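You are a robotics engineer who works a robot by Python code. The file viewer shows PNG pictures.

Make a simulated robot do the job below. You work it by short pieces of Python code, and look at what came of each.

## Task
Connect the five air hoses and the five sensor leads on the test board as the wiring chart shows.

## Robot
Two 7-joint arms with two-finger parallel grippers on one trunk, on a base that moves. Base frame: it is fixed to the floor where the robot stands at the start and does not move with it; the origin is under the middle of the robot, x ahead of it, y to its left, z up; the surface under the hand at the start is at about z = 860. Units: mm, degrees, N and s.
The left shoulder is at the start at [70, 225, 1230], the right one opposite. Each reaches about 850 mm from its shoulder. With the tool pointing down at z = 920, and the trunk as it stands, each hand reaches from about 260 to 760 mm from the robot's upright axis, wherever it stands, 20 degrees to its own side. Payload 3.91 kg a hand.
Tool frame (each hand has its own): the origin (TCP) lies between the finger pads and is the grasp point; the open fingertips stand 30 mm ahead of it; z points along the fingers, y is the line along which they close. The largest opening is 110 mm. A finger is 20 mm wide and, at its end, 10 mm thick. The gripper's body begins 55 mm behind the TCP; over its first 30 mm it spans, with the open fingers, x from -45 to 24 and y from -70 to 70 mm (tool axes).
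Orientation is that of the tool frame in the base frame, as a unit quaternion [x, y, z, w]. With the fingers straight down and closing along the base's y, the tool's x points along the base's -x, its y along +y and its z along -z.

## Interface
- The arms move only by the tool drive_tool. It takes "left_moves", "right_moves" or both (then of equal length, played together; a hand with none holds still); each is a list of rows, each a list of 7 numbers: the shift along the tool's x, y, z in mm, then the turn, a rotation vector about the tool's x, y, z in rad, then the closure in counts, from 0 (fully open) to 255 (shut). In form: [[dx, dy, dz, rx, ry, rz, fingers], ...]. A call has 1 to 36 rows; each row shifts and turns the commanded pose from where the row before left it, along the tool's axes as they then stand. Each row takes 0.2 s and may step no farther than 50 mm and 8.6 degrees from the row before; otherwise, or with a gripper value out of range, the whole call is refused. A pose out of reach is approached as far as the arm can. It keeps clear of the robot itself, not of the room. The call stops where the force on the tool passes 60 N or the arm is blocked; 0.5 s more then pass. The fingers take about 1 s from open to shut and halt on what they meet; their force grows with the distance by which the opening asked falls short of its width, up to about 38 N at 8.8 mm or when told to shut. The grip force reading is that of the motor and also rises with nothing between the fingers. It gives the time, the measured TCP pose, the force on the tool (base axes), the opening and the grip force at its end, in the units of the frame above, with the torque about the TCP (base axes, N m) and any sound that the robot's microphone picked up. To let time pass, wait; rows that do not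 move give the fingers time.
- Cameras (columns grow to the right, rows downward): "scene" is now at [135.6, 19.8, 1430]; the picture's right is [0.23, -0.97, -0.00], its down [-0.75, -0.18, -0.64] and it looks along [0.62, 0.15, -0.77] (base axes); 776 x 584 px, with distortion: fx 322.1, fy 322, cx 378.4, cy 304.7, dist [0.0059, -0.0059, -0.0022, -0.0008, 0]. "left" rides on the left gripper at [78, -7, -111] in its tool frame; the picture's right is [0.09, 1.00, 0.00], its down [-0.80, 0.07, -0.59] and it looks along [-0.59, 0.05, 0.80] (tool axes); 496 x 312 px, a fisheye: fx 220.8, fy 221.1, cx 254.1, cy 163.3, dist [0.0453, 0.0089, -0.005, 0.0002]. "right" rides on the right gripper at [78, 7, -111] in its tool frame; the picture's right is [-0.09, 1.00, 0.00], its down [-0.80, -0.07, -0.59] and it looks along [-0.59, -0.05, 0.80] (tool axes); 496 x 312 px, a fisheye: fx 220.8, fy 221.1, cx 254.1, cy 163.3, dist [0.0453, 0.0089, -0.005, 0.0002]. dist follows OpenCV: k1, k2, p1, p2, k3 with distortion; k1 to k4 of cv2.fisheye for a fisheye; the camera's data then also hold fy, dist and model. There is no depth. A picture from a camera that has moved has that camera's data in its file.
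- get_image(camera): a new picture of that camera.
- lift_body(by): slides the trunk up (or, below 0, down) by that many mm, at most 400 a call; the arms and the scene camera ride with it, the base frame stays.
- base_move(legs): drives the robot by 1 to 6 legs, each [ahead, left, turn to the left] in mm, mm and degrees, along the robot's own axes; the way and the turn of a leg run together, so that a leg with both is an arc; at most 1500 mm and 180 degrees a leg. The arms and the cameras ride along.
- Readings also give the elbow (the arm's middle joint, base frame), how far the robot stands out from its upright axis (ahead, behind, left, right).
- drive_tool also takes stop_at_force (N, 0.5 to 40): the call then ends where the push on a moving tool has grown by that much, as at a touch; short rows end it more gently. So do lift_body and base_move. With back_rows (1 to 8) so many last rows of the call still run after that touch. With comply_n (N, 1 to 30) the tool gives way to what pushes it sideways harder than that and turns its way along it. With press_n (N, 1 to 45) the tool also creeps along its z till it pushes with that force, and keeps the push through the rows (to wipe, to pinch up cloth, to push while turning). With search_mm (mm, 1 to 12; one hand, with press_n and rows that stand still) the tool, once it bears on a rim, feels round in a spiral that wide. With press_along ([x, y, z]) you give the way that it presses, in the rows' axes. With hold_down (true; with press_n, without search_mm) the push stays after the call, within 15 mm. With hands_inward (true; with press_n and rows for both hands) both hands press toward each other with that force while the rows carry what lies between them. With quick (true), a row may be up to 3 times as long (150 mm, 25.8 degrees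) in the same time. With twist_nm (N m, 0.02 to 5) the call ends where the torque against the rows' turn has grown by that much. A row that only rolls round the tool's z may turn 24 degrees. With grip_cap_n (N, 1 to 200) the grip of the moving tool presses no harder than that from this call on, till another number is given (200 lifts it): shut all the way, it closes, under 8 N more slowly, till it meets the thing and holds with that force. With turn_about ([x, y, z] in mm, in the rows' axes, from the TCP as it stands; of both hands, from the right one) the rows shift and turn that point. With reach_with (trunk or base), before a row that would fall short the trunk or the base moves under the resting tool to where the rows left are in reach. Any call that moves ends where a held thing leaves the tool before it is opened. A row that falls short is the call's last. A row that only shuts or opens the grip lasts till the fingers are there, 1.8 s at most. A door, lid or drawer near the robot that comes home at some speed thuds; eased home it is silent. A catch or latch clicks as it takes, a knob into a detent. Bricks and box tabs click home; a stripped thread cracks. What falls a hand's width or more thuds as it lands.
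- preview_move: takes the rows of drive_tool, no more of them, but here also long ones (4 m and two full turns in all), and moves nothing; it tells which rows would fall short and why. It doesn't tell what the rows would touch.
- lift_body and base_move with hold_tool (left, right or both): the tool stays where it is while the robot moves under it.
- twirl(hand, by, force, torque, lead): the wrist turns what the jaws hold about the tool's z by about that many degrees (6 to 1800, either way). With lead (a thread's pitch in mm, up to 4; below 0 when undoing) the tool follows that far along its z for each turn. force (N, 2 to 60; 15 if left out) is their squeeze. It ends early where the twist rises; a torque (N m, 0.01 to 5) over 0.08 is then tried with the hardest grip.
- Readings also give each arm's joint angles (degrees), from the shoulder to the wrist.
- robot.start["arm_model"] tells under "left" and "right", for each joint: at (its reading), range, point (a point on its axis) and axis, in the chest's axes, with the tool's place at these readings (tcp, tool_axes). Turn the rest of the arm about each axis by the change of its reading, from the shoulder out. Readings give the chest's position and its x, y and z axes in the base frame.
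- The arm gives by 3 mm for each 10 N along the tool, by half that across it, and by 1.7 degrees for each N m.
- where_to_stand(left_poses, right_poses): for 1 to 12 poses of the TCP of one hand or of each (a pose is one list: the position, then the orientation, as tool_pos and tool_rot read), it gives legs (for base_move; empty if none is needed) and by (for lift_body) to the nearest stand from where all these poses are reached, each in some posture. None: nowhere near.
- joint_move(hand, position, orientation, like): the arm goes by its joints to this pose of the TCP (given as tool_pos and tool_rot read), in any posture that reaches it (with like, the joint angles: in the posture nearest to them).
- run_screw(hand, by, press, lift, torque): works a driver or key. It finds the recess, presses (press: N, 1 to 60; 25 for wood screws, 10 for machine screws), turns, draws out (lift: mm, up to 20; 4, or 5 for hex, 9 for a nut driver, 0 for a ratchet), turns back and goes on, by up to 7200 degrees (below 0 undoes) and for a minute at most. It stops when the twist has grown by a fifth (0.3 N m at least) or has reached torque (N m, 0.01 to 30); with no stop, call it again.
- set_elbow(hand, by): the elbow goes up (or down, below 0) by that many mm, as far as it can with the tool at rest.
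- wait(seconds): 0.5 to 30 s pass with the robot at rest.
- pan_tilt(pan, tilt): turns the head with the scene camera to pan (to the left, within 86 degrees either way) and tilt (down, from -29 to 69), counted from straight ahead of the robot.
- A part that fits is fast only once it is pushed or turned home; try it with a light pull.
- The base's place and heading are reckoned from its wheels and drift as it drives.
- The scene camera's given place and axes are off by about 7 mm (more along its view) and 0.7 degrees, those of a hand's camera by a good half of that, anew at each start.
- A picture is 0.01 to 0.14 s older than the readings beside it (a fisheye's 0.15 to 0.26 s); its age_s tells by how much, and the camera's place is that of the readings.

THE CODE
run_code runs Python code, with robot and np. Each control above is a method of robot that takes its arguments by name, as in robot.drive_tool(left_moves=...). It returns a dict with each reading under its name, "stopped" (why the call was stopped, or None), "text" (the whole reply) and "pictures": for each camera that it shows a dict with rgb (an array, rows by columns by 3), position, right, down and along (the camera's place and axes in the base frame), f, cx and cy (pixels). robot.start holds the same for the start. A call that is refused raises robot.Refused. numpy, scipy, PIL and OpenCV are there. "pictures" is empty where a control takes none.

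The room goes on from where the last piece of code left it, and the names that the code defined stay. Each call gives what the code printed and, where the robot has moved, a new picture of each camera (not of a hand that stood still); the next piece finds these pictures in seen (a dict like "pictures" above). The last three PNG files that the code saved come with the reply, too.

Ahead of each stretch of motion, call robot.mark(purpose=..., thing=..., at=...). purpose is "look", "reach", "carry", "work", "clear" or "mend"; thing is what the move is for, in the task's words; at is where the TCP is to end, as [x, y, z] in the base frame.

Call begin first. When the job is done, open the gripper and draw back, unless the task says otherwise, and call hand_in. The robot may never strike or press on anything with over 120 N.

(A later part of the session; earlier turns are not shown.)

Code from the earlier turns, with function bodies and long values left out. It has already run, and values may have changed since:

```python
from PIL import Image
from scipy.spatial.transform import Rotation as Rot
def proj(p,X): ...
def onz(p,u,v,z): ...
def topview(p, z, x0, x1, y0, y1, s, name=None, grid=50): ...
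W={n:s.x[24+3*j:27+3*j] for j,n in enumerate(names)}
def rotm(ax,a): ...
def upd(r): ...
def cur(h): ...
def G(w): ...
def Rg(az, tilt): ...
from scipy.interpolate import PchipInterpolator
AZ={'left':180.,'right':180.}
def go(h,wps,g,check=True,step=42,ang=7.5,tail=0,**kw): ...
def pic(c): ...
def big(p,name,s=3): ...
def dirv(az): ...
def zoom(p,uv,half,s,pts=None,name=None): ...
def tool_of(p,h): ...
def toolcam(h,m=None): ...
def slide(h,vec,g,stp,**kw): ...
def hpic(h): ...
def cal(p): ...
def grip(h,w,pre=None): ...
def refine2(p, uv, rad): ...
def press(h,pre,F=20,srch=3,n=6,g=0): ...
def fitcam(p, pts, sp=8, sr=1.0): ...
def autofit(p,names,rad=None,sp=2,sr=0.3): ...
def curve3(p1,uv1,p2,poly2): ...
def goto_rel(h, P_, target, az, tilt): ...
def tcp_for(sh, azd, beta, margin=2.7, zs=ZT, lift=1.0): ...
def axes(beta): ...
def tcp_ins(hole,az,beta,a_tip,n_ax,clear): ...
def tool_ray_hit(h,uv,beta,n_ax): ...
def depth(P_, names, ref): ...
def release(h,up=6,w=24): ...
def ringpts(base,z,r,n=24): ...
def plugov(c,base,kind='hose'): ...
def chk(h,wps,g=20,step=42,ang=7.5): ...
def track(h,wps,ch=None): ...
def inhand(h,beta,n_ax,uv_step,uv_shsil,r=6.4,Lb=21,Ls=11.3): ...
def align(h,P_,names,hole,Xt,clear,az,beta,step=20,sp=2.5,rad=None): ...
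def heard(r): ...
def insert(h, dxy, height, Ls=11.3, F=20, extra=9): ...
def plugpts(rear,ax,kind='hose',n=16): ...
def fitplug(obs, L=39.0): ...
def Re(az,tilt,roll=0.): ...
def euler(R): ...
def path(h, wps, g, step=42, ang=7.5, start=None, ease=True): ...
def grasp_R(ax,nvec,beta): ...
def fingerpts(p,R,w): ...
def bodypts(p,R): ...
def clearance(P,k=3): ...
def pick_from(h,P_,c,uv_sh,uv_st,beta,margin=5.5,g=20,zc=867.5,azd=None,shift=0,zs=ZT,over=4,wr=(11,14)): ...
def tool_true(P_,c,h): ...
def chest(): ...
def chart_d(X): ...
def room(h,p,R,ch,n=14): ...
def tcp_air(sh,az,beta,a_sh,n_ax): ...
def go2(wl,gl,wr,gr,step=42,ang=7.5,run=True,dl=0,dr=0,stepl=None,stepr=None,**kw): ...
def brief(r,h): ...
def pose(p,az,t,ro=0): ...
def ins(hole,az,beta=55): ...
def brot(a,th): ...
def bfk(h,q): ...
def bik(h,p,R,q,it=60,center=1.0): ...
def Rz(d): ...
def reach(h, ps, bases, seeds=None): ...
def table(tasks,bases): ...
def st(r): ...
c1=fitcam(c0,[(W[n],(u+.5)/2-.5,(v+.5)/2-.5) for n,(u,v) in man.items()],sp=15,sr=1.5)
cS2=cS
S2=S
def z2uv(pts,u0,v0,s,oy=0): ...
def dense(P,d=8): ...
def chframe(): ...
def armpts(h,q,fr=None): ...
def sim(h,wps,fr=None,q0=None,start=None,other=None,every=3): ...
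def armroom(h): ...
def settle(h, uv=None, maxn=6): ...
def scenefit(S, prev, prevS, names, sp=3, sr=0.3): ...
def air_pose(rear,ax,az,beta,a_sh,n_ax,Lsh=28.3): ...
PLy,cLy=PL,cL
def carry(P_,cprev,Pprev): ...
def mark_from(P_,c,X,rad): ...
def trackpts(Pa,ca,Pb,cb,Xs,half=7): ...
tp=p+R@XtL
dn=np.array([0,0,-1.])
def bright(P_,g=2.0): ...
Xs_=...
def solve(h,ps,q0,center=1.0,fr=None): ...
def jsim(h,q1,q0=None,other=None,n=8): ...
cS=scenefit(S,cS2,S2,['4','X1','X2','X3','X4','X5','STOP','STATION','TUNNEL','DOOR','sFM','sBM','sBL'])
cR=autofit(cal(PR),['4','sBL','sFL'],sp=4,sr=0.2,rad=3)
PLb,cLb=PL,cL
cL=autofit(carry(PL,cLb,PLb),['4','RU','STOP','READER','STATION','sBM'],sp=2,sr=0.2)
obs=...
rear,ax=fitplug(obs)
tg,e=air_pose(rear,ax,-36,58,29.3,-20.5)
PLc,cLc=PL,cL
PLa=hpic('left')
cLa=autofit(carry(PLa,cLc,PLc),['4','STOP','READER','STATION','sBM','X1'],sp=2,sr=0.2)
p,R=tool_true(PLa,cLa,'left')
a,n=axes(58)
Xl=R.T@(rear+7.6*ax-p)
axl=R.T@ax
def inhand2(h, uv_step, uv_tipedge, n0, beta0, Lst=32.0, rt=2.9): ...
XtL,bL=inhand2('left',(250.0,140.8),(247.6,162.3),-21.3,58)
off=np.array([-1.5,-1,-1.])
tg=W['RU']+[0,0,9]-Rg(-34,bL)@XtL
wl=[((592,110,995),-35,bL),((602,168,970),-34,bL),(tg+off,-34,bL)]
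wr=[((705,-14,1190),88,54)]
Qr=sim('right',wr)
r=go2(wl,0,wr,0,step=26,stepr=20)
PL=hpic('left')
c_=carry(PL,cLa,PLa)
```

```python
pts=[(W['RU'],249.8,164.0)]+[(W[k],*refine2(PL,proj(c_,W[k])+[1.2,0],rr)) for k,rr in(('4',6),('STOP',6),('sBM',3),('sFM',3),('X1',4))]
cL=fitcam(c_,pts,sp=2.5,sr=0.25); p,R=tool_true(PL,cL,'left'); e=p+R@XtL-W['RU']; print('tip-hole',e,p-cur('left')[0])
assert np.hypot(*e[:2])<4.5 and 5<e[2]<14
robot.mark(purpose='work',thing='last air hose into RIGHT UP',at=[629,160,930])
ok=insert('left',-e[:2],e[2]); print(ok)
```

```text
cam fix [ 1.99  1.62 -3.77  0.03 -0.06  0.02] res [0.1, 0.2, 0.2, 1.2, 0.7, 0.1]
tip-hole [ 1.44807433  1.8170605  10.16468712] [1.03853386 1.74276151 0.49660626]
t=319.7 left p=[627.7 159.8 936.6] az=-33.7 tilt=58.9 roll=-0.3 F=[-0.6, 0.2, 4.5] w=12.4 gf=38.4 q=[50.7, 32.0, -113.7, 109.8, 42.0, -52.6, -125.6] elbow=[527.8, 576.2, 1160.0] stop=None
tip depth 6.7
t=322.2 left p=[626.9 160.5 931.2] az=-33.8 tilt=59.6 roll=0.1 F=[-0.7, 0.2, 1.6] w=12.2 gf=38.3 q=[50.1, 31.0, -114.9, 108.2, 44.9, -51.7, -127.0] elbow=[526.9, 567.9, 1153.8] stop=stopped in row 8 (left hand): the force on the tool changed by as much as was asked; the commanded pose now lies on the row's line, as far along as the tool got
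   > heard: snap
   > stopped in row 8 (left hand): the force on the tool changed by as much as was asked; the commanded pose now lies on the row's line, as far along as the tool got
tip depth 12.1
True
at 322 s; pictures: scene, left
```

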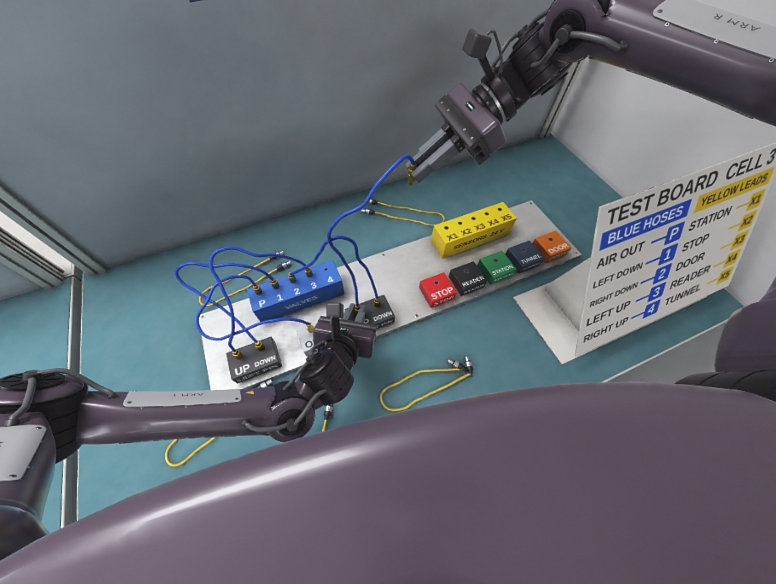

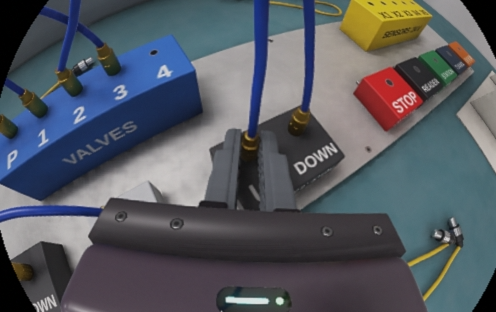

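```python
Lp={'STAT':(ins('STATION',-60),-60,55),'STOP':(ins('STOP',-50),-50,55),'DOOR':(ins('DOOR',-78),-78,55),'READ':(ins('READER',-30),-30,55),'TUNN':(ins('TUNNEL',-48),-48,55),'top':((660,-120,1270),-60,55)}
Rp={'X1':(ins('X1',90),90,58),'X3':(ins('X3',90),90,58),'X5':(ins('X5',90),90,58),'X5/105':(ins('X5',105),105,58)}
tasks=[('left',k,v) for k,v in Lp.items()]+[('right',k,v) for k,v in Rp.items()]
bases=[(x,y,hd,z) for x in(240,300) for y in(-50,-130,-210) for hd in(0,-12,12) for z in(1350,1410)]
o=table(tasks,bases)
```

```text
L:STAT     L:STOP     L:DOOR     L:READ     L:TUNN      L:top       R:X1       R:X3       R:X5   R:X5/105
(240, -50, 0, 1350)         43/69      28/209     20/29      32/97      30/-15     15/206     39/36      34/32      28/33      14/70  
(240, -50, 0, 1410)         41/69      39/209     16/29      35/97      27/-15     14/206     35/56      31/54      26/54      16/22  
(240, -50, -12, 1350)       35/69      22/209     34/29      26/97      39/-15      5/206     35/22      31/20      25/20      15/-6  
(240, -50, -12, 1410)       42/69      34/209     30/29      31/97      38/-15      5/206     31/37      27/36      23/32      -5/-5  
(240, -50, 12, 1350)        36/69      35/209      5/29      34/97      19/-15     24/206     38/53      32/46      27/45      14/88  
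(240, -50, 12, 1410)        33/69      42/209      1/28      35/97      17/-15     24/206     38/75      35/73      31/71      16/102 
(240, -130, 0, 1350)        35/69      26/209     35/29      28/97      40/-15      8/206     41/37      39/36      35/33      21/71  
(240, -130, 0, 1410)        42/69      37/209     31/29      39/97      39/-15      7/206     38/60      35/56      32/54      20/85  
(240, -130, -12, 1350)      28/69      21/209     46/29      23/97      36/-15    -29/119     38/21      35/22      31/20      18/45  
(240, -130, -12, 1410)      39/69      33/209     43/29      33/97      40/-15    -11/204     34/38      31/37      28/36      16/44  
(240, -130, 12, 1350)       43/69      33/209     21/29      33/97      33/-15     18/206     42/58      38/54      33/46      24/87  
(240, -130, 12, 1410)       41/69      42/209     17/29      38/97      31/-15     17/206     41/80      38/76      35/73      23/107 
(240, -210, 0, 1350)        31/69      28/209     44/29      23/97      33/-15      5/206     43/34      41/37      39/36      27/70  
(240, -210, 0, 1410)        41/69      39/209     41/29      35/97      41/-15      5/206     39/60      38/60      35/56      25/88  
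(240, -210, -12, 1350)      24/69      24/209     40/29      19/97      27/-15    -10/206     30/19      38/21      35/23      23/47  
(240, -210, -12, 1410)      36/69      36/209     43/29      32/97      39/-15    -22/206     23/37      33/39      31/37      19/51  
(240, -210, 12, 1350)       38/69      34/209     34/29      29/97      40/-15     15/206     46/48      43/54      39/55      30/82  
(240, -210, 12, 1410)       42/69      42/209     31/29      40/97      40/-15     15/206     42/84      41/81      38/76      28/111 
(300, -50, 0, 1350)         36/69      22/209     22/29      22/97      28/-15      5/206     37/52      31/46      25/44      15/93  
(300, -50, 0, 1410)         37/69      34/209     19/29      29/97      27/-15      5/206     35/76      31/72      28/72      14/110 
(300, -50, -12, 1350)       30/69      18/209     35/29      17/97      30/-15    -52/206     37/34      33/33      27/35      13/76  
(300, -50, -12, 1410)       38/69      30/209     31/29      18/97      33/-15    -19/206     33/56      29/55      24/56      12/86  
(300, -50, 12, 1350)        38/69      27/209     10/29      26/97      20/-15     14/206     35/71      29/61      22/57       9/101 
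(300, -50, 12, 1410)        36/69      37/209      7/29      30/97      19/-15     13/206     34/95      29/90      26/88      17/128 
(300, -130, 0, 1350)        28/69      20/209     37/29      23/97      33/-15    -19/206     41/47      37/53      31/46      24/90  
(300, -130, 0, 1410)        37/69      31/209     34/29      29/97      34/-15    -12/206     38/80      35/76      31/72      21/113 
(300, -130, -12, 1350)      23/69      16/209     42/29      15/97      32/-15    -60/206     39/33      37/35      33/34      21/75  
(300, -130, -12, 1410)      34/69      29/209     41/29      22/97      34/-15   -115/206     35/60      33/57      30/55      18/92  
(300, -130, 12, 1350)       34/69      25/209     24/29      28/97      35/-15      6/206     41/71      35/71      29/61      18/96  
(300, -130, 12, 1410)       38/69      36/209     22/29      33/97      33/-15      6/206     38/106     34/96      30/91      21/129 
(300, -210, 0, 1350)        23/69      21/209     40/29      18/97      28/-15   -120/62      44/45      41/47      37/53      30/81  
(300, -210, 0, 1410)        35/69      33/209     39/29      31/97      36/-15    -87/96      40/78      38/81      35/76      27/115 
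(300, -210, -12, 1350)      19/69      19/209     32/29      16/97      23/-15    -57/206     38/29      39/32      37/35      27/70  
(300, -210, -12, 1410)      31/69      32/209     40/29      27/97      33/-15    -59/206     33/57      35/60      33/57      23/92  
(300, -210, 12, 1350)       29/69      26/209     39/29      22/97      33/-15      3/206     45/63      41/71      36/72      27/89  
(300, -210, 12, 1410)       37/69      36/209     35/29      34/97      35/-15      2/206     42/102     39/107     34/97      27/133
at 322 s; pictures: none, as the robot has not moved
```

```python
S=pic('scene'); cS=scenefit(S,cS2,S2,['4','X1','X2','X3','X4','X5','STOP','STATION','TUNNEL','DOOR','sFM','sBL'])
a=topview(cLy,868.5,500,620,330,460,6,None,grid=20); b=topview(cLy,868.5,300,560,130,420,3,None)
Image.fromarray(a).save('z.png'); Image.fromarray(b).save('z2.png')
PLq=hpic('left'); cLq=autofit(carry(PLq,cL,PL),['4','STOP','sFM','X1','READER'],sp=2.5,sr=0.3)
Image.fromarray(np.hstack([topview(cS,868.5,400,540,-90,190,3.5,None,grid=20),topview(cLb,868.5,400,540,-90,50,3.5,None,grid=20)])).save('z3.png')
```

```text
cam fix [ 1.38  3.44 -3.68 -0.33  0.02 -0.08] res [0.5, 0.1, 0.2, 0.1, 0.1, 0.0, 0.1, 0.0, 0.0, 0.2, 0.2, 0.3]
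  cam fix [ 0.22  0.69 -0.65 -0.07  0.01 -0.01] res [0.5, 0.2, 0.2, 0.1, 0.1, 0.0, 0.1, 0.0, 0.0, 0.2, 0.2, 0.4]
  cam fix [-1.38 -0.76  1.24 -0.18  0.09 -0.1 ] res [0.1, 0.0, 0.4, 0.2]
at 322 s; pictures: z.png, z2.png, z3.png
```

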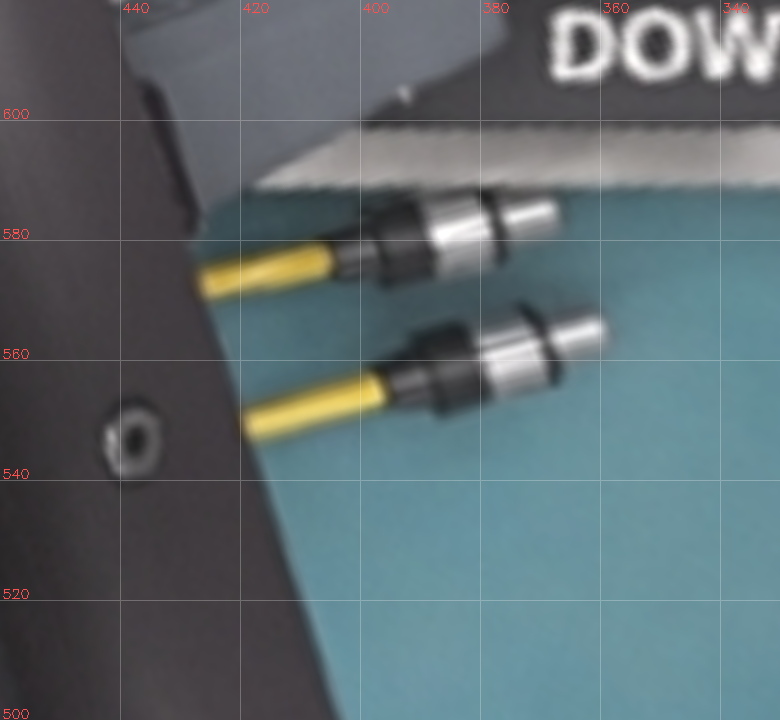

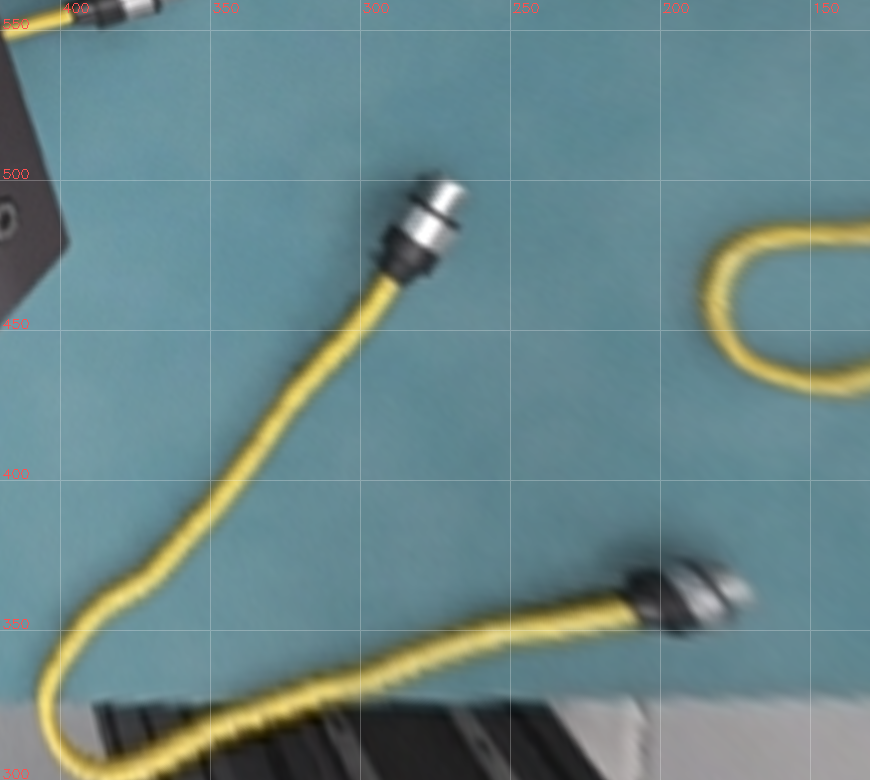

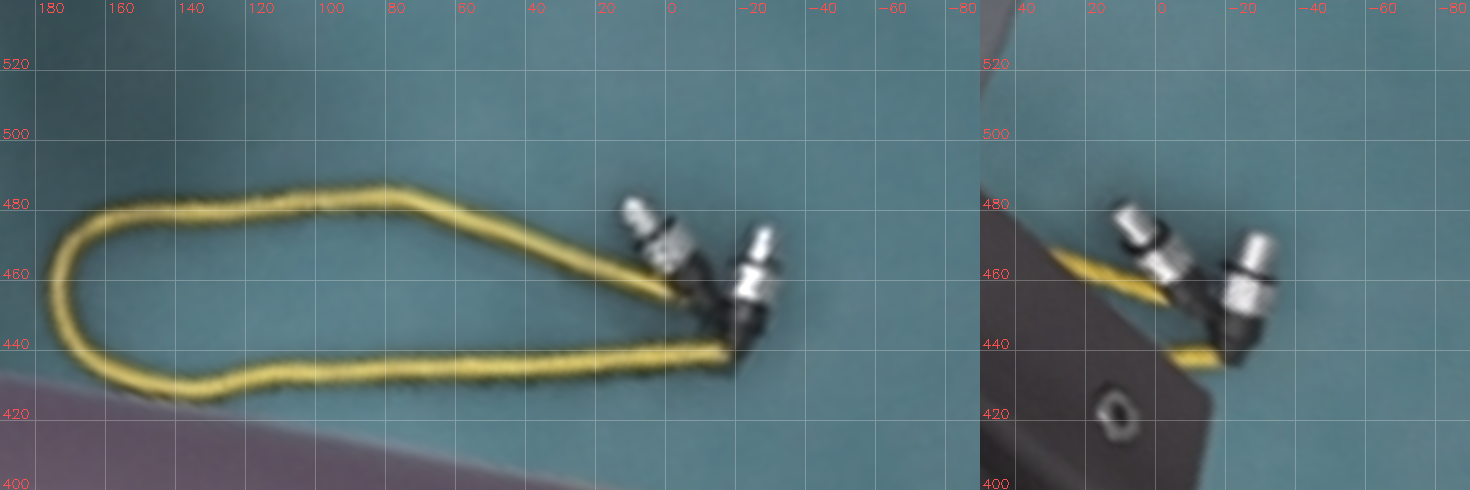

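```python
def seg_d(Q,a,b):
    t=np.clip((Q-a)@(b-a)/((b-a)@(b-a)),0,1); return np.linalg.norm(Q-(a+t[:,None]*(b-a)),axis=1)
chart_solid=chart_d
def chart_d(X):
    X=np.atleast_2d(X); Q=X[:,[0,2]]
    ds=np.hypot(seg_d(Q,np.array([380,922.]),np.array([524,1170.])),np.maximum(0,X[:,1]+209))
    dg=chart_solid(X+[0,80,0])
    db=np.linalg.norm(np.maximum(np.maximum(np.array([380,-660,850])-X,X-np.array([561,-209,866])),0),axis=1)
    return np.minimum(np.minimum(ds,dg),np.minimum(db,X[:,1]+685))
PR=hpic('right'); zoom(PR,(254,140),24,16,None,'z.png')
p,R=cur('left')
wl=[(p-65*R[:,2],-34,59,0,26),((545,270,1010),5,35,0,24),((535,370,1000),70,-10,0,22),((549,404,935),106,-35,0,22)]
wr=[((765,65,1085),88,55),((762,150,1000),88,55),((762,158,985),88,55)]
Ql=sim('left',wl); Qr=sim('right',wr,other=[armpts('left',q) for q in Ql],every=2); go2(wl,24,wr,0,run=False,dr=2,stepr=30)
```

```text
2 [566. 215. 982.] [  42.   36. -116.  127.   76.  -57. -160.] err 0.0 elb [ 502.  593. 1133.] chart 388 wall 429 hoses 75 other nan
3 [559. 228. 992.] [  34.   35. -108.  130.   82.  -61. -170.] err 8.7 elb [ 477.  596. 1113.] chart 397 wall 433 hoses 74 other nan
4 [554. 238. 999.] [  31.   37. -103.  132.   82.  -65. -170.] err 22.7 elb [ 466.  604. 1111.] chart 407 wall 433 hoses 68 other nan
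5 [ 551.  247. 1004.] [  28.   38.  -97.  133.   82.  -69. -170.] err 35.2 elb [ 454.  610. 1107.] chart 418 wall 433 hoses 62 other nan
6 [ 548.  256. 1007.] [  24.   38.  -91.  135.   82.  -74. -170.] err 46.4 elb [ 441.  614. 1102.] chart 429 wall 434 hoses 58 other nan
8 [ 544.  275. 1010.] [  63.   32. -119.  135.   57. -111. -109.] err 0.0 elb [ 566.  567. 1201.] chart 407 wall 403 hoses 79 other nan
11 [ 540.  306. 1009.] [   2.   30.  -48.  137.   -0. -113.  -93.] err 2.4 elb [ 358.  595. 1062.] chart 423 wall 436 hoses 81 other nan
12 [ 539.  316. 1008.] [ -14.   21.  -29.  138.  -15. -113.  -89.] err 36.1 elb [ 278.  571. 1050.] chart 459 wall 434 hoses 79 other nan
13 [ 538.  325. 1007.] [ -28.   18.  -14.  141.  -17. -113.  -89.] err 104.4 elb [ 214.  570. 1066.] chart 521 wall 453 hoses 76 other nan
14 [ 537.  335. 1006.] [ -33.   10.   -7.  142.  -22. -113.  -89.] err 117.7 elb [ 180.  532. 1068.] chart 533 wall 467 hoses 85 other nan
15 [ 536.  343. 1005.] [ -38.   -5.    0.  142.  -35. -113.  -86.] err 109.0 elb [ 146.  465. 1079.] chart 541 wall 486 hoses 100 other nan
16 [ 536.  352. 1004.] [ -33.   20.  -21.  142.   16. -113. -101.] err 118.5 elb [ 193.  580. 1079.] chart 518 wall 491 hoses 106 other nan
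17 [ 535.  360. 1002.] [ -27.   27.  -26.  140.   38. -113. -108.] err 22.6 elb [ 228.  605. 1078.] chart 532 wall 476 hoses 90 other nan
18 [ 535.  367. 1001.] [ -37.  -21.   11.  142.  -31. -113.  -93.] err 63.1 elb [ 145.  384. 1092.] chart 572 wall 482 hoses 107 other nan
19 [535. 374. 998.] [ -33.  -21.    9.  141.  -20. -113.  -96.] err 44.4 elb [ 161.  381. 1082.] chart 571 wall 461 hoses 86 other nan
20 [536. 380. 992.] [ -25.  -18.    3.  139.    3. -113. -105.] err 8.8 elb [ 197.  387. 1062.] chart 560 wall 424 hoses 45 other nan
21 [538. 386. 982.] [ -24.  -21.    7.  137.   11. -113. -110.] err 4.0 elb [ 202.  374. 1063.] chart 567 wall 422 hoses 43 other nan
23 [544. 397. 956.] [ -22.  -16.    7.  132.   48. -113. -132.] err 0.0 elb [ 212.  396. 1053.] chart 583 wall 418 hoses 42 other nan
25 [549. 404. 935.] [ -19.  -20.   13.  127.   66. -113. -147.] err 0.0 elb [ 226.  377. 1053.] chart 561 wall 415 hoses 41 other nan
1 [ 740.   16. 1148.] [ 100.   48. -108.   79.  -46.   56. -136.] err 0.0 elb [ 419. -223. 1359.] chart 103 wall 224 hoses 147 other 245.0
3 [ 765.   63. 1087.] [  92.   39. -107.   73.  -38.   52. -134.] err 0.0 elb [ 455. -195. 1328.] chart 81 wall 199 hoses 113 other 224.0
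5 [ 763.  122. 1031.] [  84.   33. -106.   72.  -32.   45. -131.] err 0.0 elb [ 474. -171. 1296.] chart 67 wall 201 hoses 73 other 188.0
7 [762. 158. 985.] [  79.   28. -107.   68.  -28.   42. -131.] err 0.0 elb [ 488. -146. 1270.] chart 65 wall 202 hoses 33 other 180.0
26 left hand would fall short: row 5, 6, 7, 8, 9, 10, 11, 24, 25, 26 (row 5: joint 5, 7 at its end (1 is at the shoulder); short by 12.0 mm and 7.0 degrees; another posture of the arm reaches the last pose; with reach_with the robot looks for a place from which the rows are in reach)
at 322 s; pictures: scene, z.png
```

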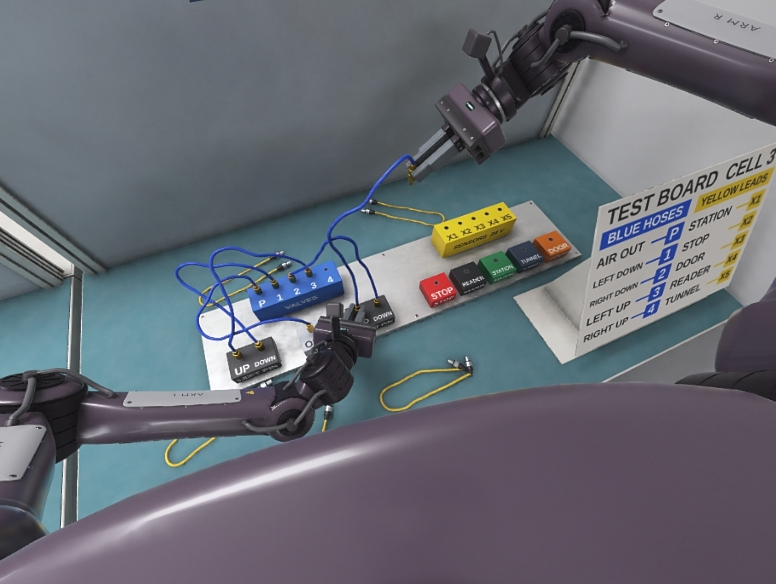

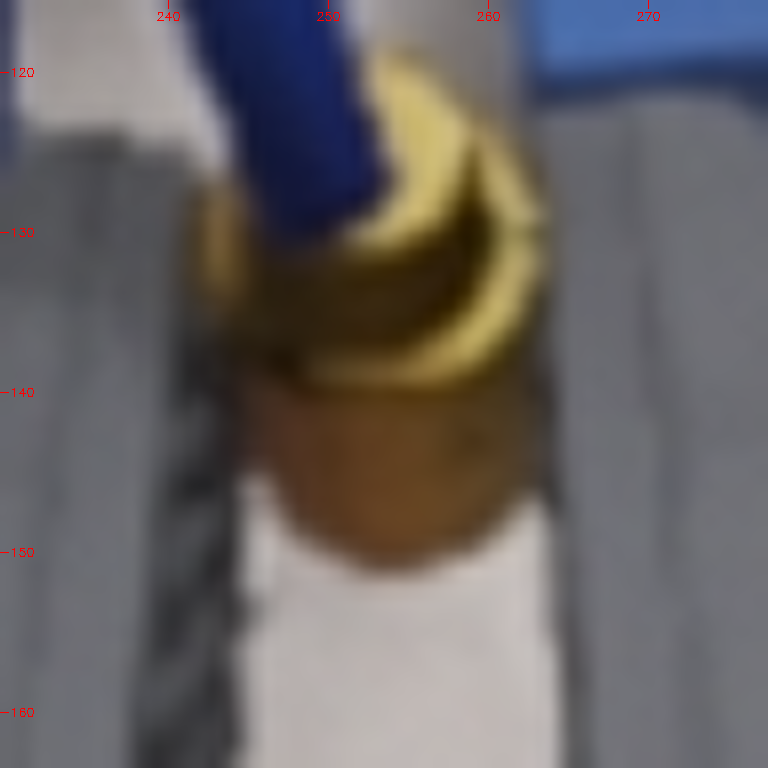

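```python
q1,e=solve('left',((549,404,935),106,-35),[80,50,-115,105,-50,0,40],0.5); print(np.round(q1),e); jsim('left',q1,n=5)
wl=[(p-45*R[:,2],-34,57,0,26),((560,240,985),-30,25,0,24),((535,320,995),15,-10,0,22),((535,375,985),70,-28,0,22),((549,404,935),106,-35,0,22)]
Ql=sim('left',wl); go2(wl,24,wr,0,run=False,dr=2,stepr=30)
```

```text
[ 52.  88. -98. 130. -24.  -6.  49.] 1.8388769694218217e-13
[639. 200. 922.] [  8.  47. -38.] elb [ 519.  620. 1174.] low 891 hoses 11 chart 388 other nan
[636. 246. 919.] [ 27.  22. -50.] elb [ 495.  667. 1203.] low 888 hoses 4 chart 435 other nan
[620. 295. 919.] [ 42.  -6. -48.] elb [ 464.  706. 1236.] low 888 hoses 1 chart 481 other nan
[590. 349. 923.] [ 66. -29. -31.] elb [ 426.  735. 1272.] low 890 hoses 18 chart 534 other nan
[549. 404. 935.] [106. -35.   0.] elb [ 383.  754. 1309.] low 903 hoses 41 chart 587 other nan
2 [576. 208. 971.] [  45.   44. -103.  129.   24.  -66. -123.] err 0.0 elb [ 503.  630. 1165.] chart 382 wall 420 hoses 70 other nan
5 [559. 242. 985.] [ -15.    4.  -21.  131.  -54.  -92. -125.] err 0.0 elb [ 259.  485. 1033.] chart 401 wall 416 hoses 59 other nan
8 [545. 278. 992.] [ -17.   -6.  -19.  131.  -34. -112. -140.] err 0.0 elb [ 239.  436. 1038.] chart 425 wall 397 hoses 59 other nan
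9 [541. 287. 993.] [ -10.   17.  -35.  132.   16. -113. -156.] err 19.9 elb [ 295.  544. 1039.] chart 446 wall 401 hoses 72 other nan
10 [539. 296. 994.] [ -23.  -21.   -6.  132.  -48. -113. -132.] err 25.3 elb [ 207.  369. 1063.] chart 453 wall 400 hoses 61 other nan
11 [537. 305. 994.] [ -24.  -21.   -5.  133.  -42. -113. -132.] err 31.7 elb [ 203.  370. 1064.] chart 458 wall 400 hoses 44 other nan
12 [535. 314. 995.] [ -25.  -21.   -4.  134.  -37. -113. -131.] err 35.9 elb [ 200.  371. 1065.] chart 463 wall 400 hoses 30 other nan
13 [535. 322. 995.] [ -25.  -21.   -3.  134.  -31. -113. -131.] err 39.5 elb [ 198.  371. 1066.] chart 469 wall 400 hoses 28 other nan
14 [535. 331. 995.] [ -26.  -21.   -2.  135.  -25. -113. -131.] err 47.8 elb [ 195.  372. 1067.] chart 478 wall 402 hoses 21 other nan
15 [535. 338. 994.] [ -31.  -21.    5.  140.  -26. -113. -136.] err 136.7 elb [ 170.  378. 1078.] chart 523 wall 427 hoses 61 other nan
16 [535. 345. 993.] [ -64.   86.   -8.  142.   82. -113. -170.] err 468.2 elb [ 351.  759. 1301.] chart 662 wall 476 hoses 197 other nan
17 [535. 352. 992.] [ -41.  -21.   22.  142.  -34. -113. -135.] err 284.5 elb [ 129.  391. 1102.] chart 615 wall 491 hoses 159 other nan
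18 [535. 359. 990.] [ -26.  -21.    2.  136.    0. -113. -128.] err 38.6 elb [ 195.  373. 1067.] chart 515 wall 425 hoses 43 other nan
19 [535. 365. 988.] [ -26.  -21.    3.  136.    7. -113. -128.] err 35.4 elb [ 195.  373. 1066.] chart 528 wall 423 hoses 40 other nan
20 [535. 372. 986.] [ -25.  -21.    3.  136.   14. -113. -128.] err 31.7 elb [ 196.  374. 1066.] chart 542 wall 424 hoses 42 other nan
21 [535. 378. 983.] [ -25.  -21.    5.  136.   21. -113. -129.] err 27.3 elb [ 197.  374. 1065.] chart 558 wall 425 hoses 47 other nan
22 [537. 384. 977.] [ -24.  -21.    6.  135.   29. -113. -130.] err 21.5 elb [ 201.  374. 1064.] chart 567 wall 426 hoses 48 other nan
23 [540. 390. 967.] [ -23.  -21.    8.  134.   37. -113. -133.] err 14.8 elb [ 207.  373. 1061.] chart 564 wall 426 hoses 44 other nan
24 [543. 396. 954.] [ -21.  -21.   10.  131.   47. -113. -137.] err 7.8 elb [ 215.  373. 1059.] chart 561 wall 421 hoses 45 other nan
25 [547. 402. 941.] [ -20.  -21.   13.  129.   58. -113. -144.] err 1.4 elb [ 223.  372. 1056.] chart 558 wall 416 hoses 42 other nan
26 [549. 404. 935.] [ -19.  -20.   13.  127.   66. -113. -147.] err 0.0 elb [ 226.  377. 1053.] chart 561 wall 415 hoses 41 other nan
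27 left hand would fall short: row 11, 12, 13, 14, 15, 16, 17, 18, 19, 21, 24, 26 (row 11: joint 6 at its end (1 is at the shoulder); short by 9.0 mm and 7.0 degrees; another posture of the arm reaches the last pose; with reach_with the robot looks for a place from which the rows are in reach)
at 322 s; pictures: scene
```

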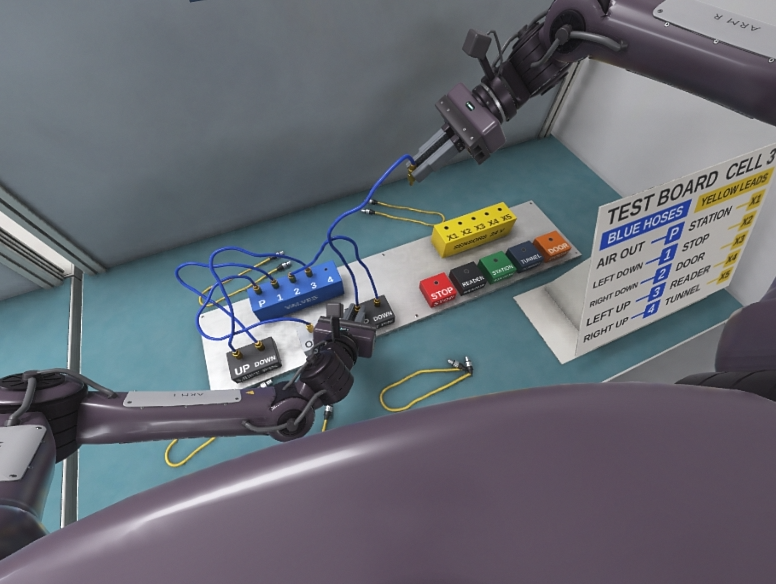

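```python
def Rf(hd,tv,psi): return Rg(hd,tv)@rotm([0,0,1],np.radians(psi))
def fpar(R,az):
    z=R[:,2]; tv=np.degrees(np.arccos(np.clip(-z[2],-1,1))); hd=np.degrees(np.arctan2(z[1],z[0])); M=Rg(hd,tv).T@R; psi=np.degrees(np.arctan2(M[1,0],M[0,0]))
    psi+=360*np.round((hd-az-psi)/360); return hd,tv,psi
class FP(list): pass
path_e=path
def path(h,wps,g,step=42,ang=7.5,start=None,ease=True):
    if not isinstance(wps,FP): return path_e(h,wps,g,step,ang,start,ease)
    # waypoints: (pos, az of the camera side, finger heading, lean from straight down[, opening])
    p0,R0=start if start is not None else cur(h); az0=AZ[h]; hd,tv,psi=fpar(R0,az0); k=np.round((wps[0][2]-hd)/360)*360; hd+=k; psi+=k
    K=np.array([np.r_[p0,hd,tv,psi]]+[np.r_[np.array(w[0],float),w[2],w[3],w[2]-w[1]] for w in wps]); gs=[(w[4] if len(w)>4 else g) for w in wps]
    D=np.diff(K,axis=0); seg=np.maximum(np.maximum(np.linalg.norm(D[:,:3],axis=1)/step,np.linalg.norm(D[:,3:],axis=1)/ang),1e-3)
    T=np.r_[0,np.cumsum(seg)]; f=PchipInterpolator(T,K,axis=0); tt=np.linspace(0,T[-1],300); Q=f(tt); RR=Rot.from_matrix(np.array([Rf(*q[3:]) for q in Q]))
    da=np.degrees((RR[:-1].inv()*RR[1:]).magnitude()); S_=np.r_[0,np.cumsum(np.maximum(np.linalg.norm(np.diff(Q[:,:3],axis=0),axis=1)/step,da/ang)+1e-9)]
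    n=max(int(np.ceil(S_[-1]+(1.0 if ease and S_[-1]>1.2 else 0))),1); w=np.ones(n)
    if ease and n>2: w[0]=0.55; w[-1]=0.45
    out=[]
    for t in np.interp(np.cumsum(w)/w.sum()*S_[-1],S_,tt):
        k=f(t); i=min(np.searchsorted(T[1:],t-1e-9),len(gs)-1); out.append((k[:3],Rf(*k[3:]),G(gs[i])))
    return out
print(np.abs(Rf(-74,35,-180)-Rg(106,-35)).max())
p,R=cur('left')
wl=FP([(p-55*R[:,2],-34,-34,58,26),((552,255,1015),5,-48,50,24),((535,345,1005),65,-64,42,22),((549,404,935),106,-74,35,22)])
Ql=sim('left',wl); go2(wl,24,wr,0,run=False,dr=2,stepr=30)
```

```text
5.636506687655095e-17
2 [570. 212. 984.] [  47.   44. -115.  130.   53.  -55. -137.] err 0.0 elb [ 506.  627. 1165.] chart 392 wall 425 hoses 77 other nan
5 [ 558.  236. 1008.] [  41.   58. -102.  139.   28.  -51. -103.] err 0.0 elb [ 464.  685. 1194.] chart 419 wall 440 hoses 81 other nan
8 [ 550.  261. 1015.] [  90.   56. -145.  142.   21.  -46.  -52.] err 4.3 elb [ 530.  671. 1311.] chart 438 wall 439 hoses 72 other nan
9 [ 547.  271. 1015.] [  91.   60. -145.  142.   17.  -41.  -44.] err 8.8 elb [ 514.  686. 1313.] chart 448 wall 438 hoses 62 other nan
10 [ 545.  281. 1014.] [  92.   64. -145.  142.   13.  -37.  -37.] err 12.2 elb [ 497.  700. 1316.] chart 458 wall 434 hoses 59 other nan
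11 [ 542.  291. 1013.] [  93.   68. -145.  142.    8.  -32.  -29.] err 14.5 elb [ 479.  713. 1318.] chart 470 wall 432 hoses 56 other nan
12 [ 540.  301. 1012.] [  94.   73. -145.  142.    4.  -28.  -22.] err 15.8 elb [ 461.  725. 1319.] chart 482 wall 433 hoses 57 other nan
13 [ 538.  311. 1011.] [-30.   5.  14. 142. -82. -42. -43.] err 2.2 elb [ 190.  516. 1060.] chart 493 wall 446 hoses 78 other nan
14 [ 537.  321. 1010.] [-30.  11.  15. 142. -82. -38. -32.] err 2.0 elb [ 198.  544. 1063.] chart 506 wall 451 hoses 79 other nan
17 [ 535.  351. 1003.] [-33.  34.  14. 142. -71. -26.  -1.] err 0.0 elb [ 228.  652. 1112.] chart 542 wall 442 hoses 57 other nan
20 [540. 380. 973.] [-35.  46.  13. 136. -64. -19.  20.] err 0.0 elb [ 250.  696. 1150.] chart 568 wall 434 hoses 53 other nan
23 [549. 404. 935.] [-33.  52.   8. 128. -61. -16.  34.] err 0.0 elb [ 270.  710. 1165.] chart 587 wall 415 hoses 41 other nan
24 every row is in reach
at 322 s; pictures: scene
```

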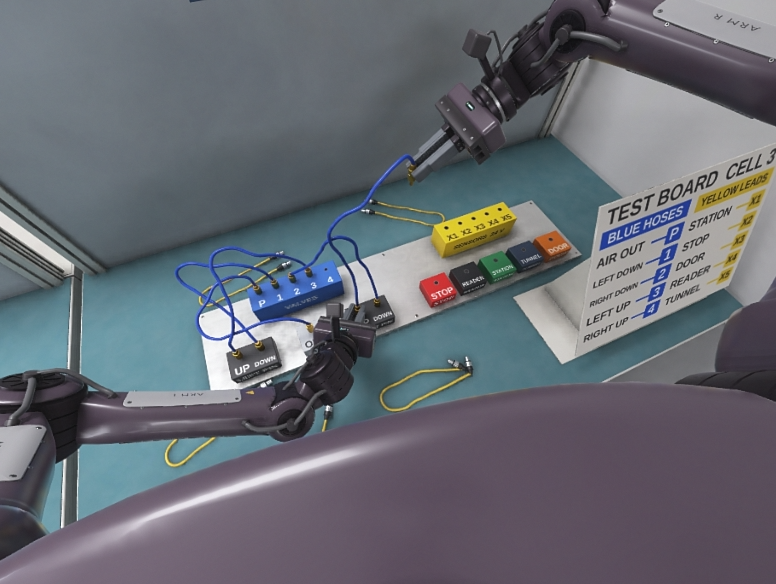

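```python
robot.mark(purpose='clear',thing='air hose in RIGHT UP',at=[590,186,958])
r=release('left',up=1,w=26)
p,R=cur('left')
wl=FP([(p-52*R[:,2],-34,-34,58,26),((560,255,972),5,-50,52,24),((545,345,968),65,-66,44,22),((549,404,935),106,-74,35,22)])
Ql=sim('left',wl)
a,n=axes(55); XtR=inhand('right',55,-23.8,(252.4,130.8),(254.2,151.6),r=6.9,Ls=11.1)[1]
tg=W['4']+[0,0,10]-Rg(88,55)@XtR; off=np.array([-2,-0.5,-2.]); wr=[((765,65,1085),88,55),(tg+off+[0,-10,14],88,55),(tg+off,88,55)]
robot.mark(purpose='carry',thing='last air hose to port 4',at=[float(v) for v in np.round(tg)])
r=go2(wl,24,wr,0,dr=2,stepr=26); armroom('right')
PR=hpic('right'); PL=hpic('left'); S=pic('scene'); c_=cal(PR)
big(PR,'r.png',2); big(PL,'l.png',2); zoom(PR,(255,150),32,12,proj(c_,W['4']),'z.png');
```

```text
t=323.7 left p=[629.3 161.3 929.5] az=-33.6 tilt=59.0 roll=-0.1 F=[-0.9, 0.3, 0.0] w=26.1 gf=0.1 q=[50.1, 31.4, -114.2, 108.5, 43.4, -52.0, -126.2] elbow=[526.9, 569.9, 1154.4] stop=None
2 [575. 213. 965.] [  45.   44. -114.  126.   49.  -50. -132.] err 0.0 elb [ 499.  631. 1164.] chart 397 wall 420 hoses 65 other nan
5 [565. 237. 971.] [  38.   57. -103.  132.   29.  -43. -102.] err 0.0 elb [ 460.  682. 1186.] chart 423 wall 433 hoses 63 other nan
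8 [558. 261. 972.] [ 35.  66. -94. 135.  13. -36. -72.] err 0.0 elb [ 434.  712. 1215.] chart 445 wall 434 hoses 49 other nan
11 [551. 291. 971.] [ 33.  74. -88. 136.   3. -28. -44.] err 0.0 elb [ 413.  733. 1247.] chart 476 wall 432 hoses 49 other nan
14 [546. 321. 970.] [ 32.  81. -84. 137.  -5. -20. -18.] err 0.0 elb [ 397.  746. 1275.] chart 507 wall 441 hoses 60 other nan
17 [545. 350. 967.] [ 32.  86. -81. 136. -13. -13.   8.] err 0.0 elb [ 385.  753. 1299.] chart 537 wall 431 hoses 55 other nan
20 [546. 380. 953.] [ 32.  88. -78. 133. -19.  -9.  31.] err 0.0 elb [ 380.  755. 1308.] chart 565 wall 428 hoses 51 other nan
23 [549. 404. 935.] [ 32.  88. -77. 130. -24.  -7.  48.] err 0.0 elb [ 381.  754. 1307.] chart 587 wall 415 hoses 41 other nan
step a=8.1 y=-0.1; shoulder a=26.6 y=-0.7; body 18.5
24 every row is in reach
t=329.8 left p=[548.9 402.5 937. ] az=105.7 tilt=-34.9 roll=0.2 F=[0.0, 0.0, -0.4] w=22.2 gf=0.1 q=[52.9, 87.6, -97.4, 129.8, -24.6, -6.6, 48.8] elbow=[381.3, 752.9, 1310.0] stop=None
t=329.8 right p=[758.5 157.2 978.7] az=88.3 tilt=54.8 roll=-0.1 F=[-0.7, -0.6, -1.0] w=12.3 gf=38.1 q=[76.7, 27.8, -103.9, 66.6, -31.1, 41.2, -135.0] elbow=[480.9, -144.1, 1265.2] stop=None
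right chart 60 wall 204
at 330 s; pictures: scene, right, left, r.png, l.png, z.png
```

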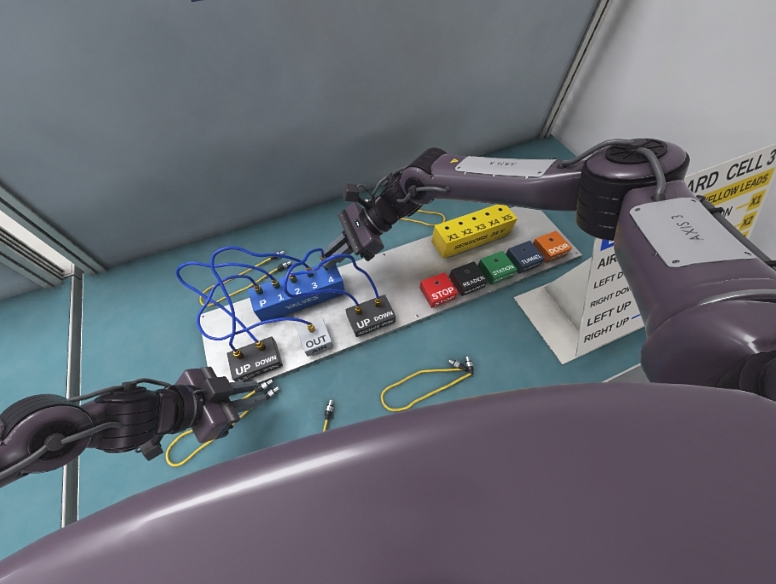

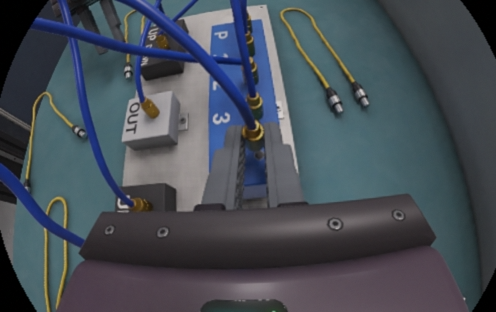

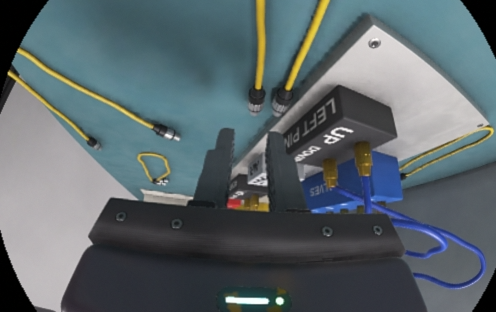

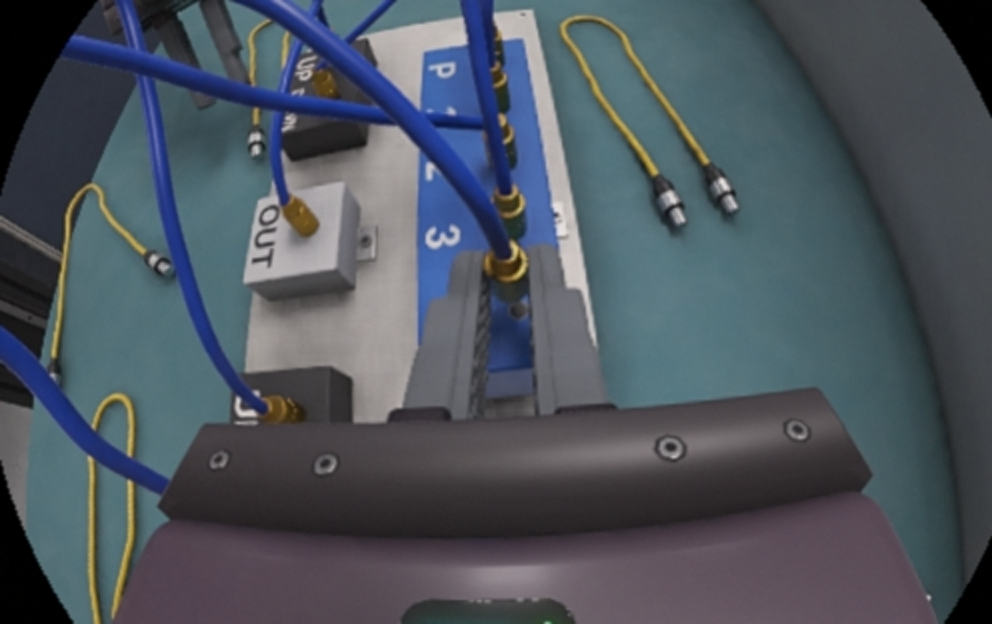

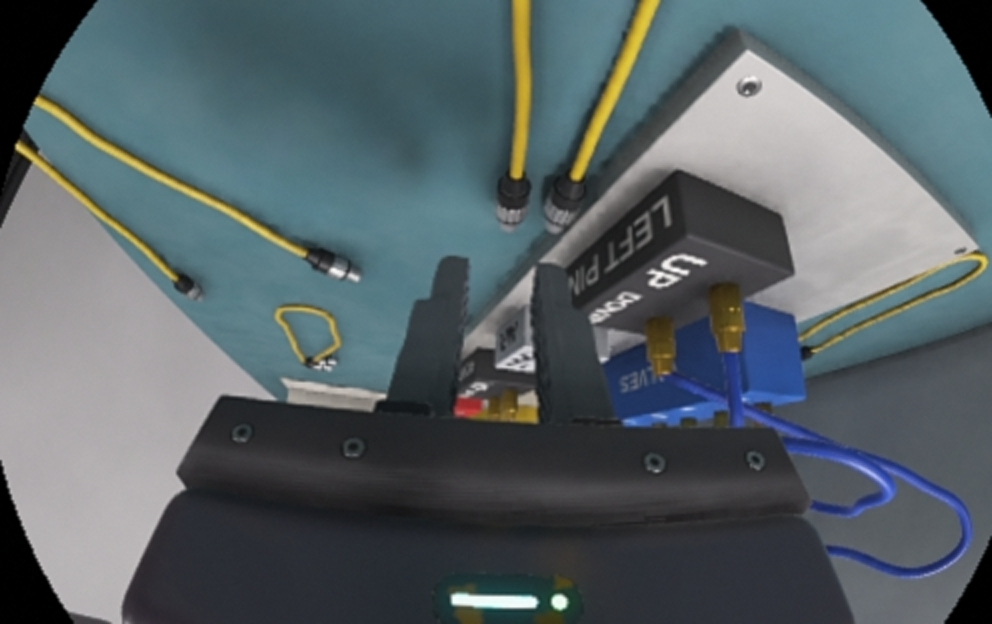

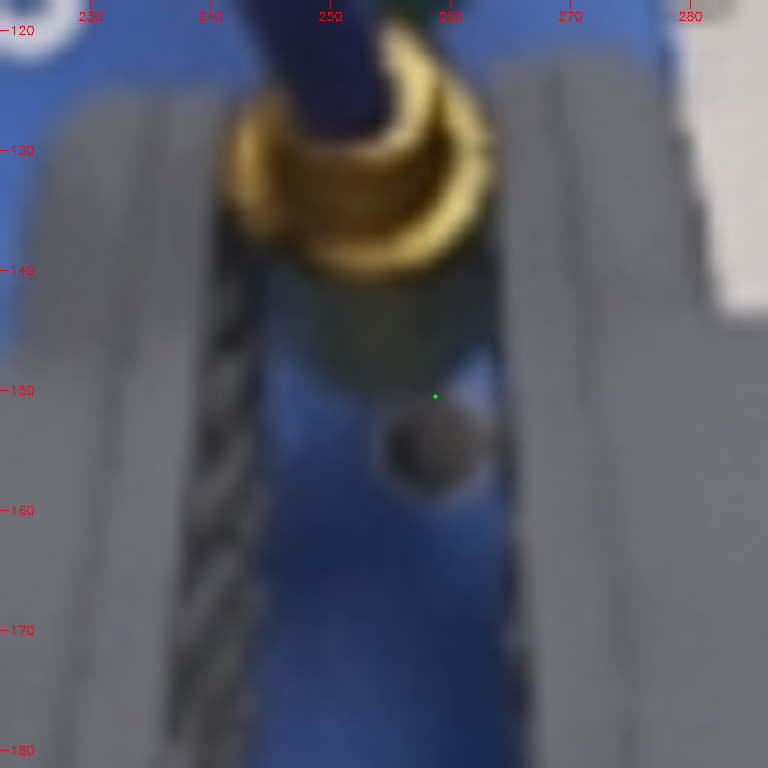

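```python
cS=scenefit(S,cS2,S2,['X1','X2','X3','X4','X5','STOP','STATION','TUNNEL','DOOR','sFM','sBL','sFL'])
# bracket screw behind AIR, from two earlier fitted pictures
pts=[(W['4'],258.5,154.5),(W['sBL'],*refine2(PR,proj(c_,W['sBL'])+[0,1.5],3))]
Xs_=[onz(cR3,*uv,z) for uv,z in[((179.5,160.5),877),((346,148),868.5),((372,138),868.5),((168,131),902.8),((124,137),902.8)]]
c1=fitcam(c_,pts,sp=3,sr=0.15)
tp=trackpts(PR3,cR3,PR,c1,Xs_,half=5)
cR=fitcam(c_,pts+tp,sp=3,sr=0.2); p,R=tool_true(PR,cR,'right'); print(p-cur('right')[0],p+R@XtR-W['4'])
dn=R@a; tp_=p+R@XtR
zoom(S,(325,266),16,24,proj(cS,np.vstack([plugpts(tp_-39.6*dn,dn),W['4']])),'z.png'); zoom(S,(325,266),16,24,None,'z2.png');
```

```text
cam fix [-4.42  0.05 -4.14 -0.13 -0.34  0.14] res [0.1, 0.1, 0.1, 0.1, 0.1, 0.2, 0.2, 0.4, 0.3, 4.4, 0.2, 3.1]
  cam fix [-0.91 -0.11 -2.12 -0.16 -0.01  0.16] res [0.3, 0.2, 0.1, 0.2, 0.2, 0.4, 0.1, 0.4, 0.5, 0.7, 0.1, 1.9]
Traceback (most recent call last):
  File "code147", line 4, in <module>
    Xs_=[onz(cR3,*uv,z) for uv,z in[((179.5,160.5),877),((346,148),868.5),((372,138),868.5),((168,131),902.8),((124,137),902.8)]]
             ^^^
NameError: name 'cR3' is not defined
at 330 s; pictures: none, as the robot has not moved
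```

```python
c1=fitcam(c_,pts,sp=3,sr=0.15)
ims=[zoom(PR,proj(c1,W[k]+[0,0,18]),20,12,proj(c1,plugpts(W[k]+[0,0,26.2],np.array([0,0,-1.])))) for k in('3','AIR','RU')]
Image.fromarray(np.hstack(ims)).save('r.png')
cR=c1; p,R=tool_true(PR,cR,'right'); print(p-cur('right')[0],p+R@XtR-W['4'])
dn=R@a; tp_=p+R@XtR
Image.fromarray(np.hstack([zoom(S,(325,266),16,24,proj(cS,np.vstack([plugpts(tp_-39.6*dn,dn),W['4']]))),zoom(S,(325,266),16,24)])).save('z.png')
```

```text
cam fix [ 0.48  3.75 -1.1  -0.03 -0.01 -0.04] res [0.1, 0.1]
[ 0.72963017  2.71183219 -0.52706585] [-1.90797968  2.19448293  6.45898659]
at 330 s; pictures: r.png, z.png
```

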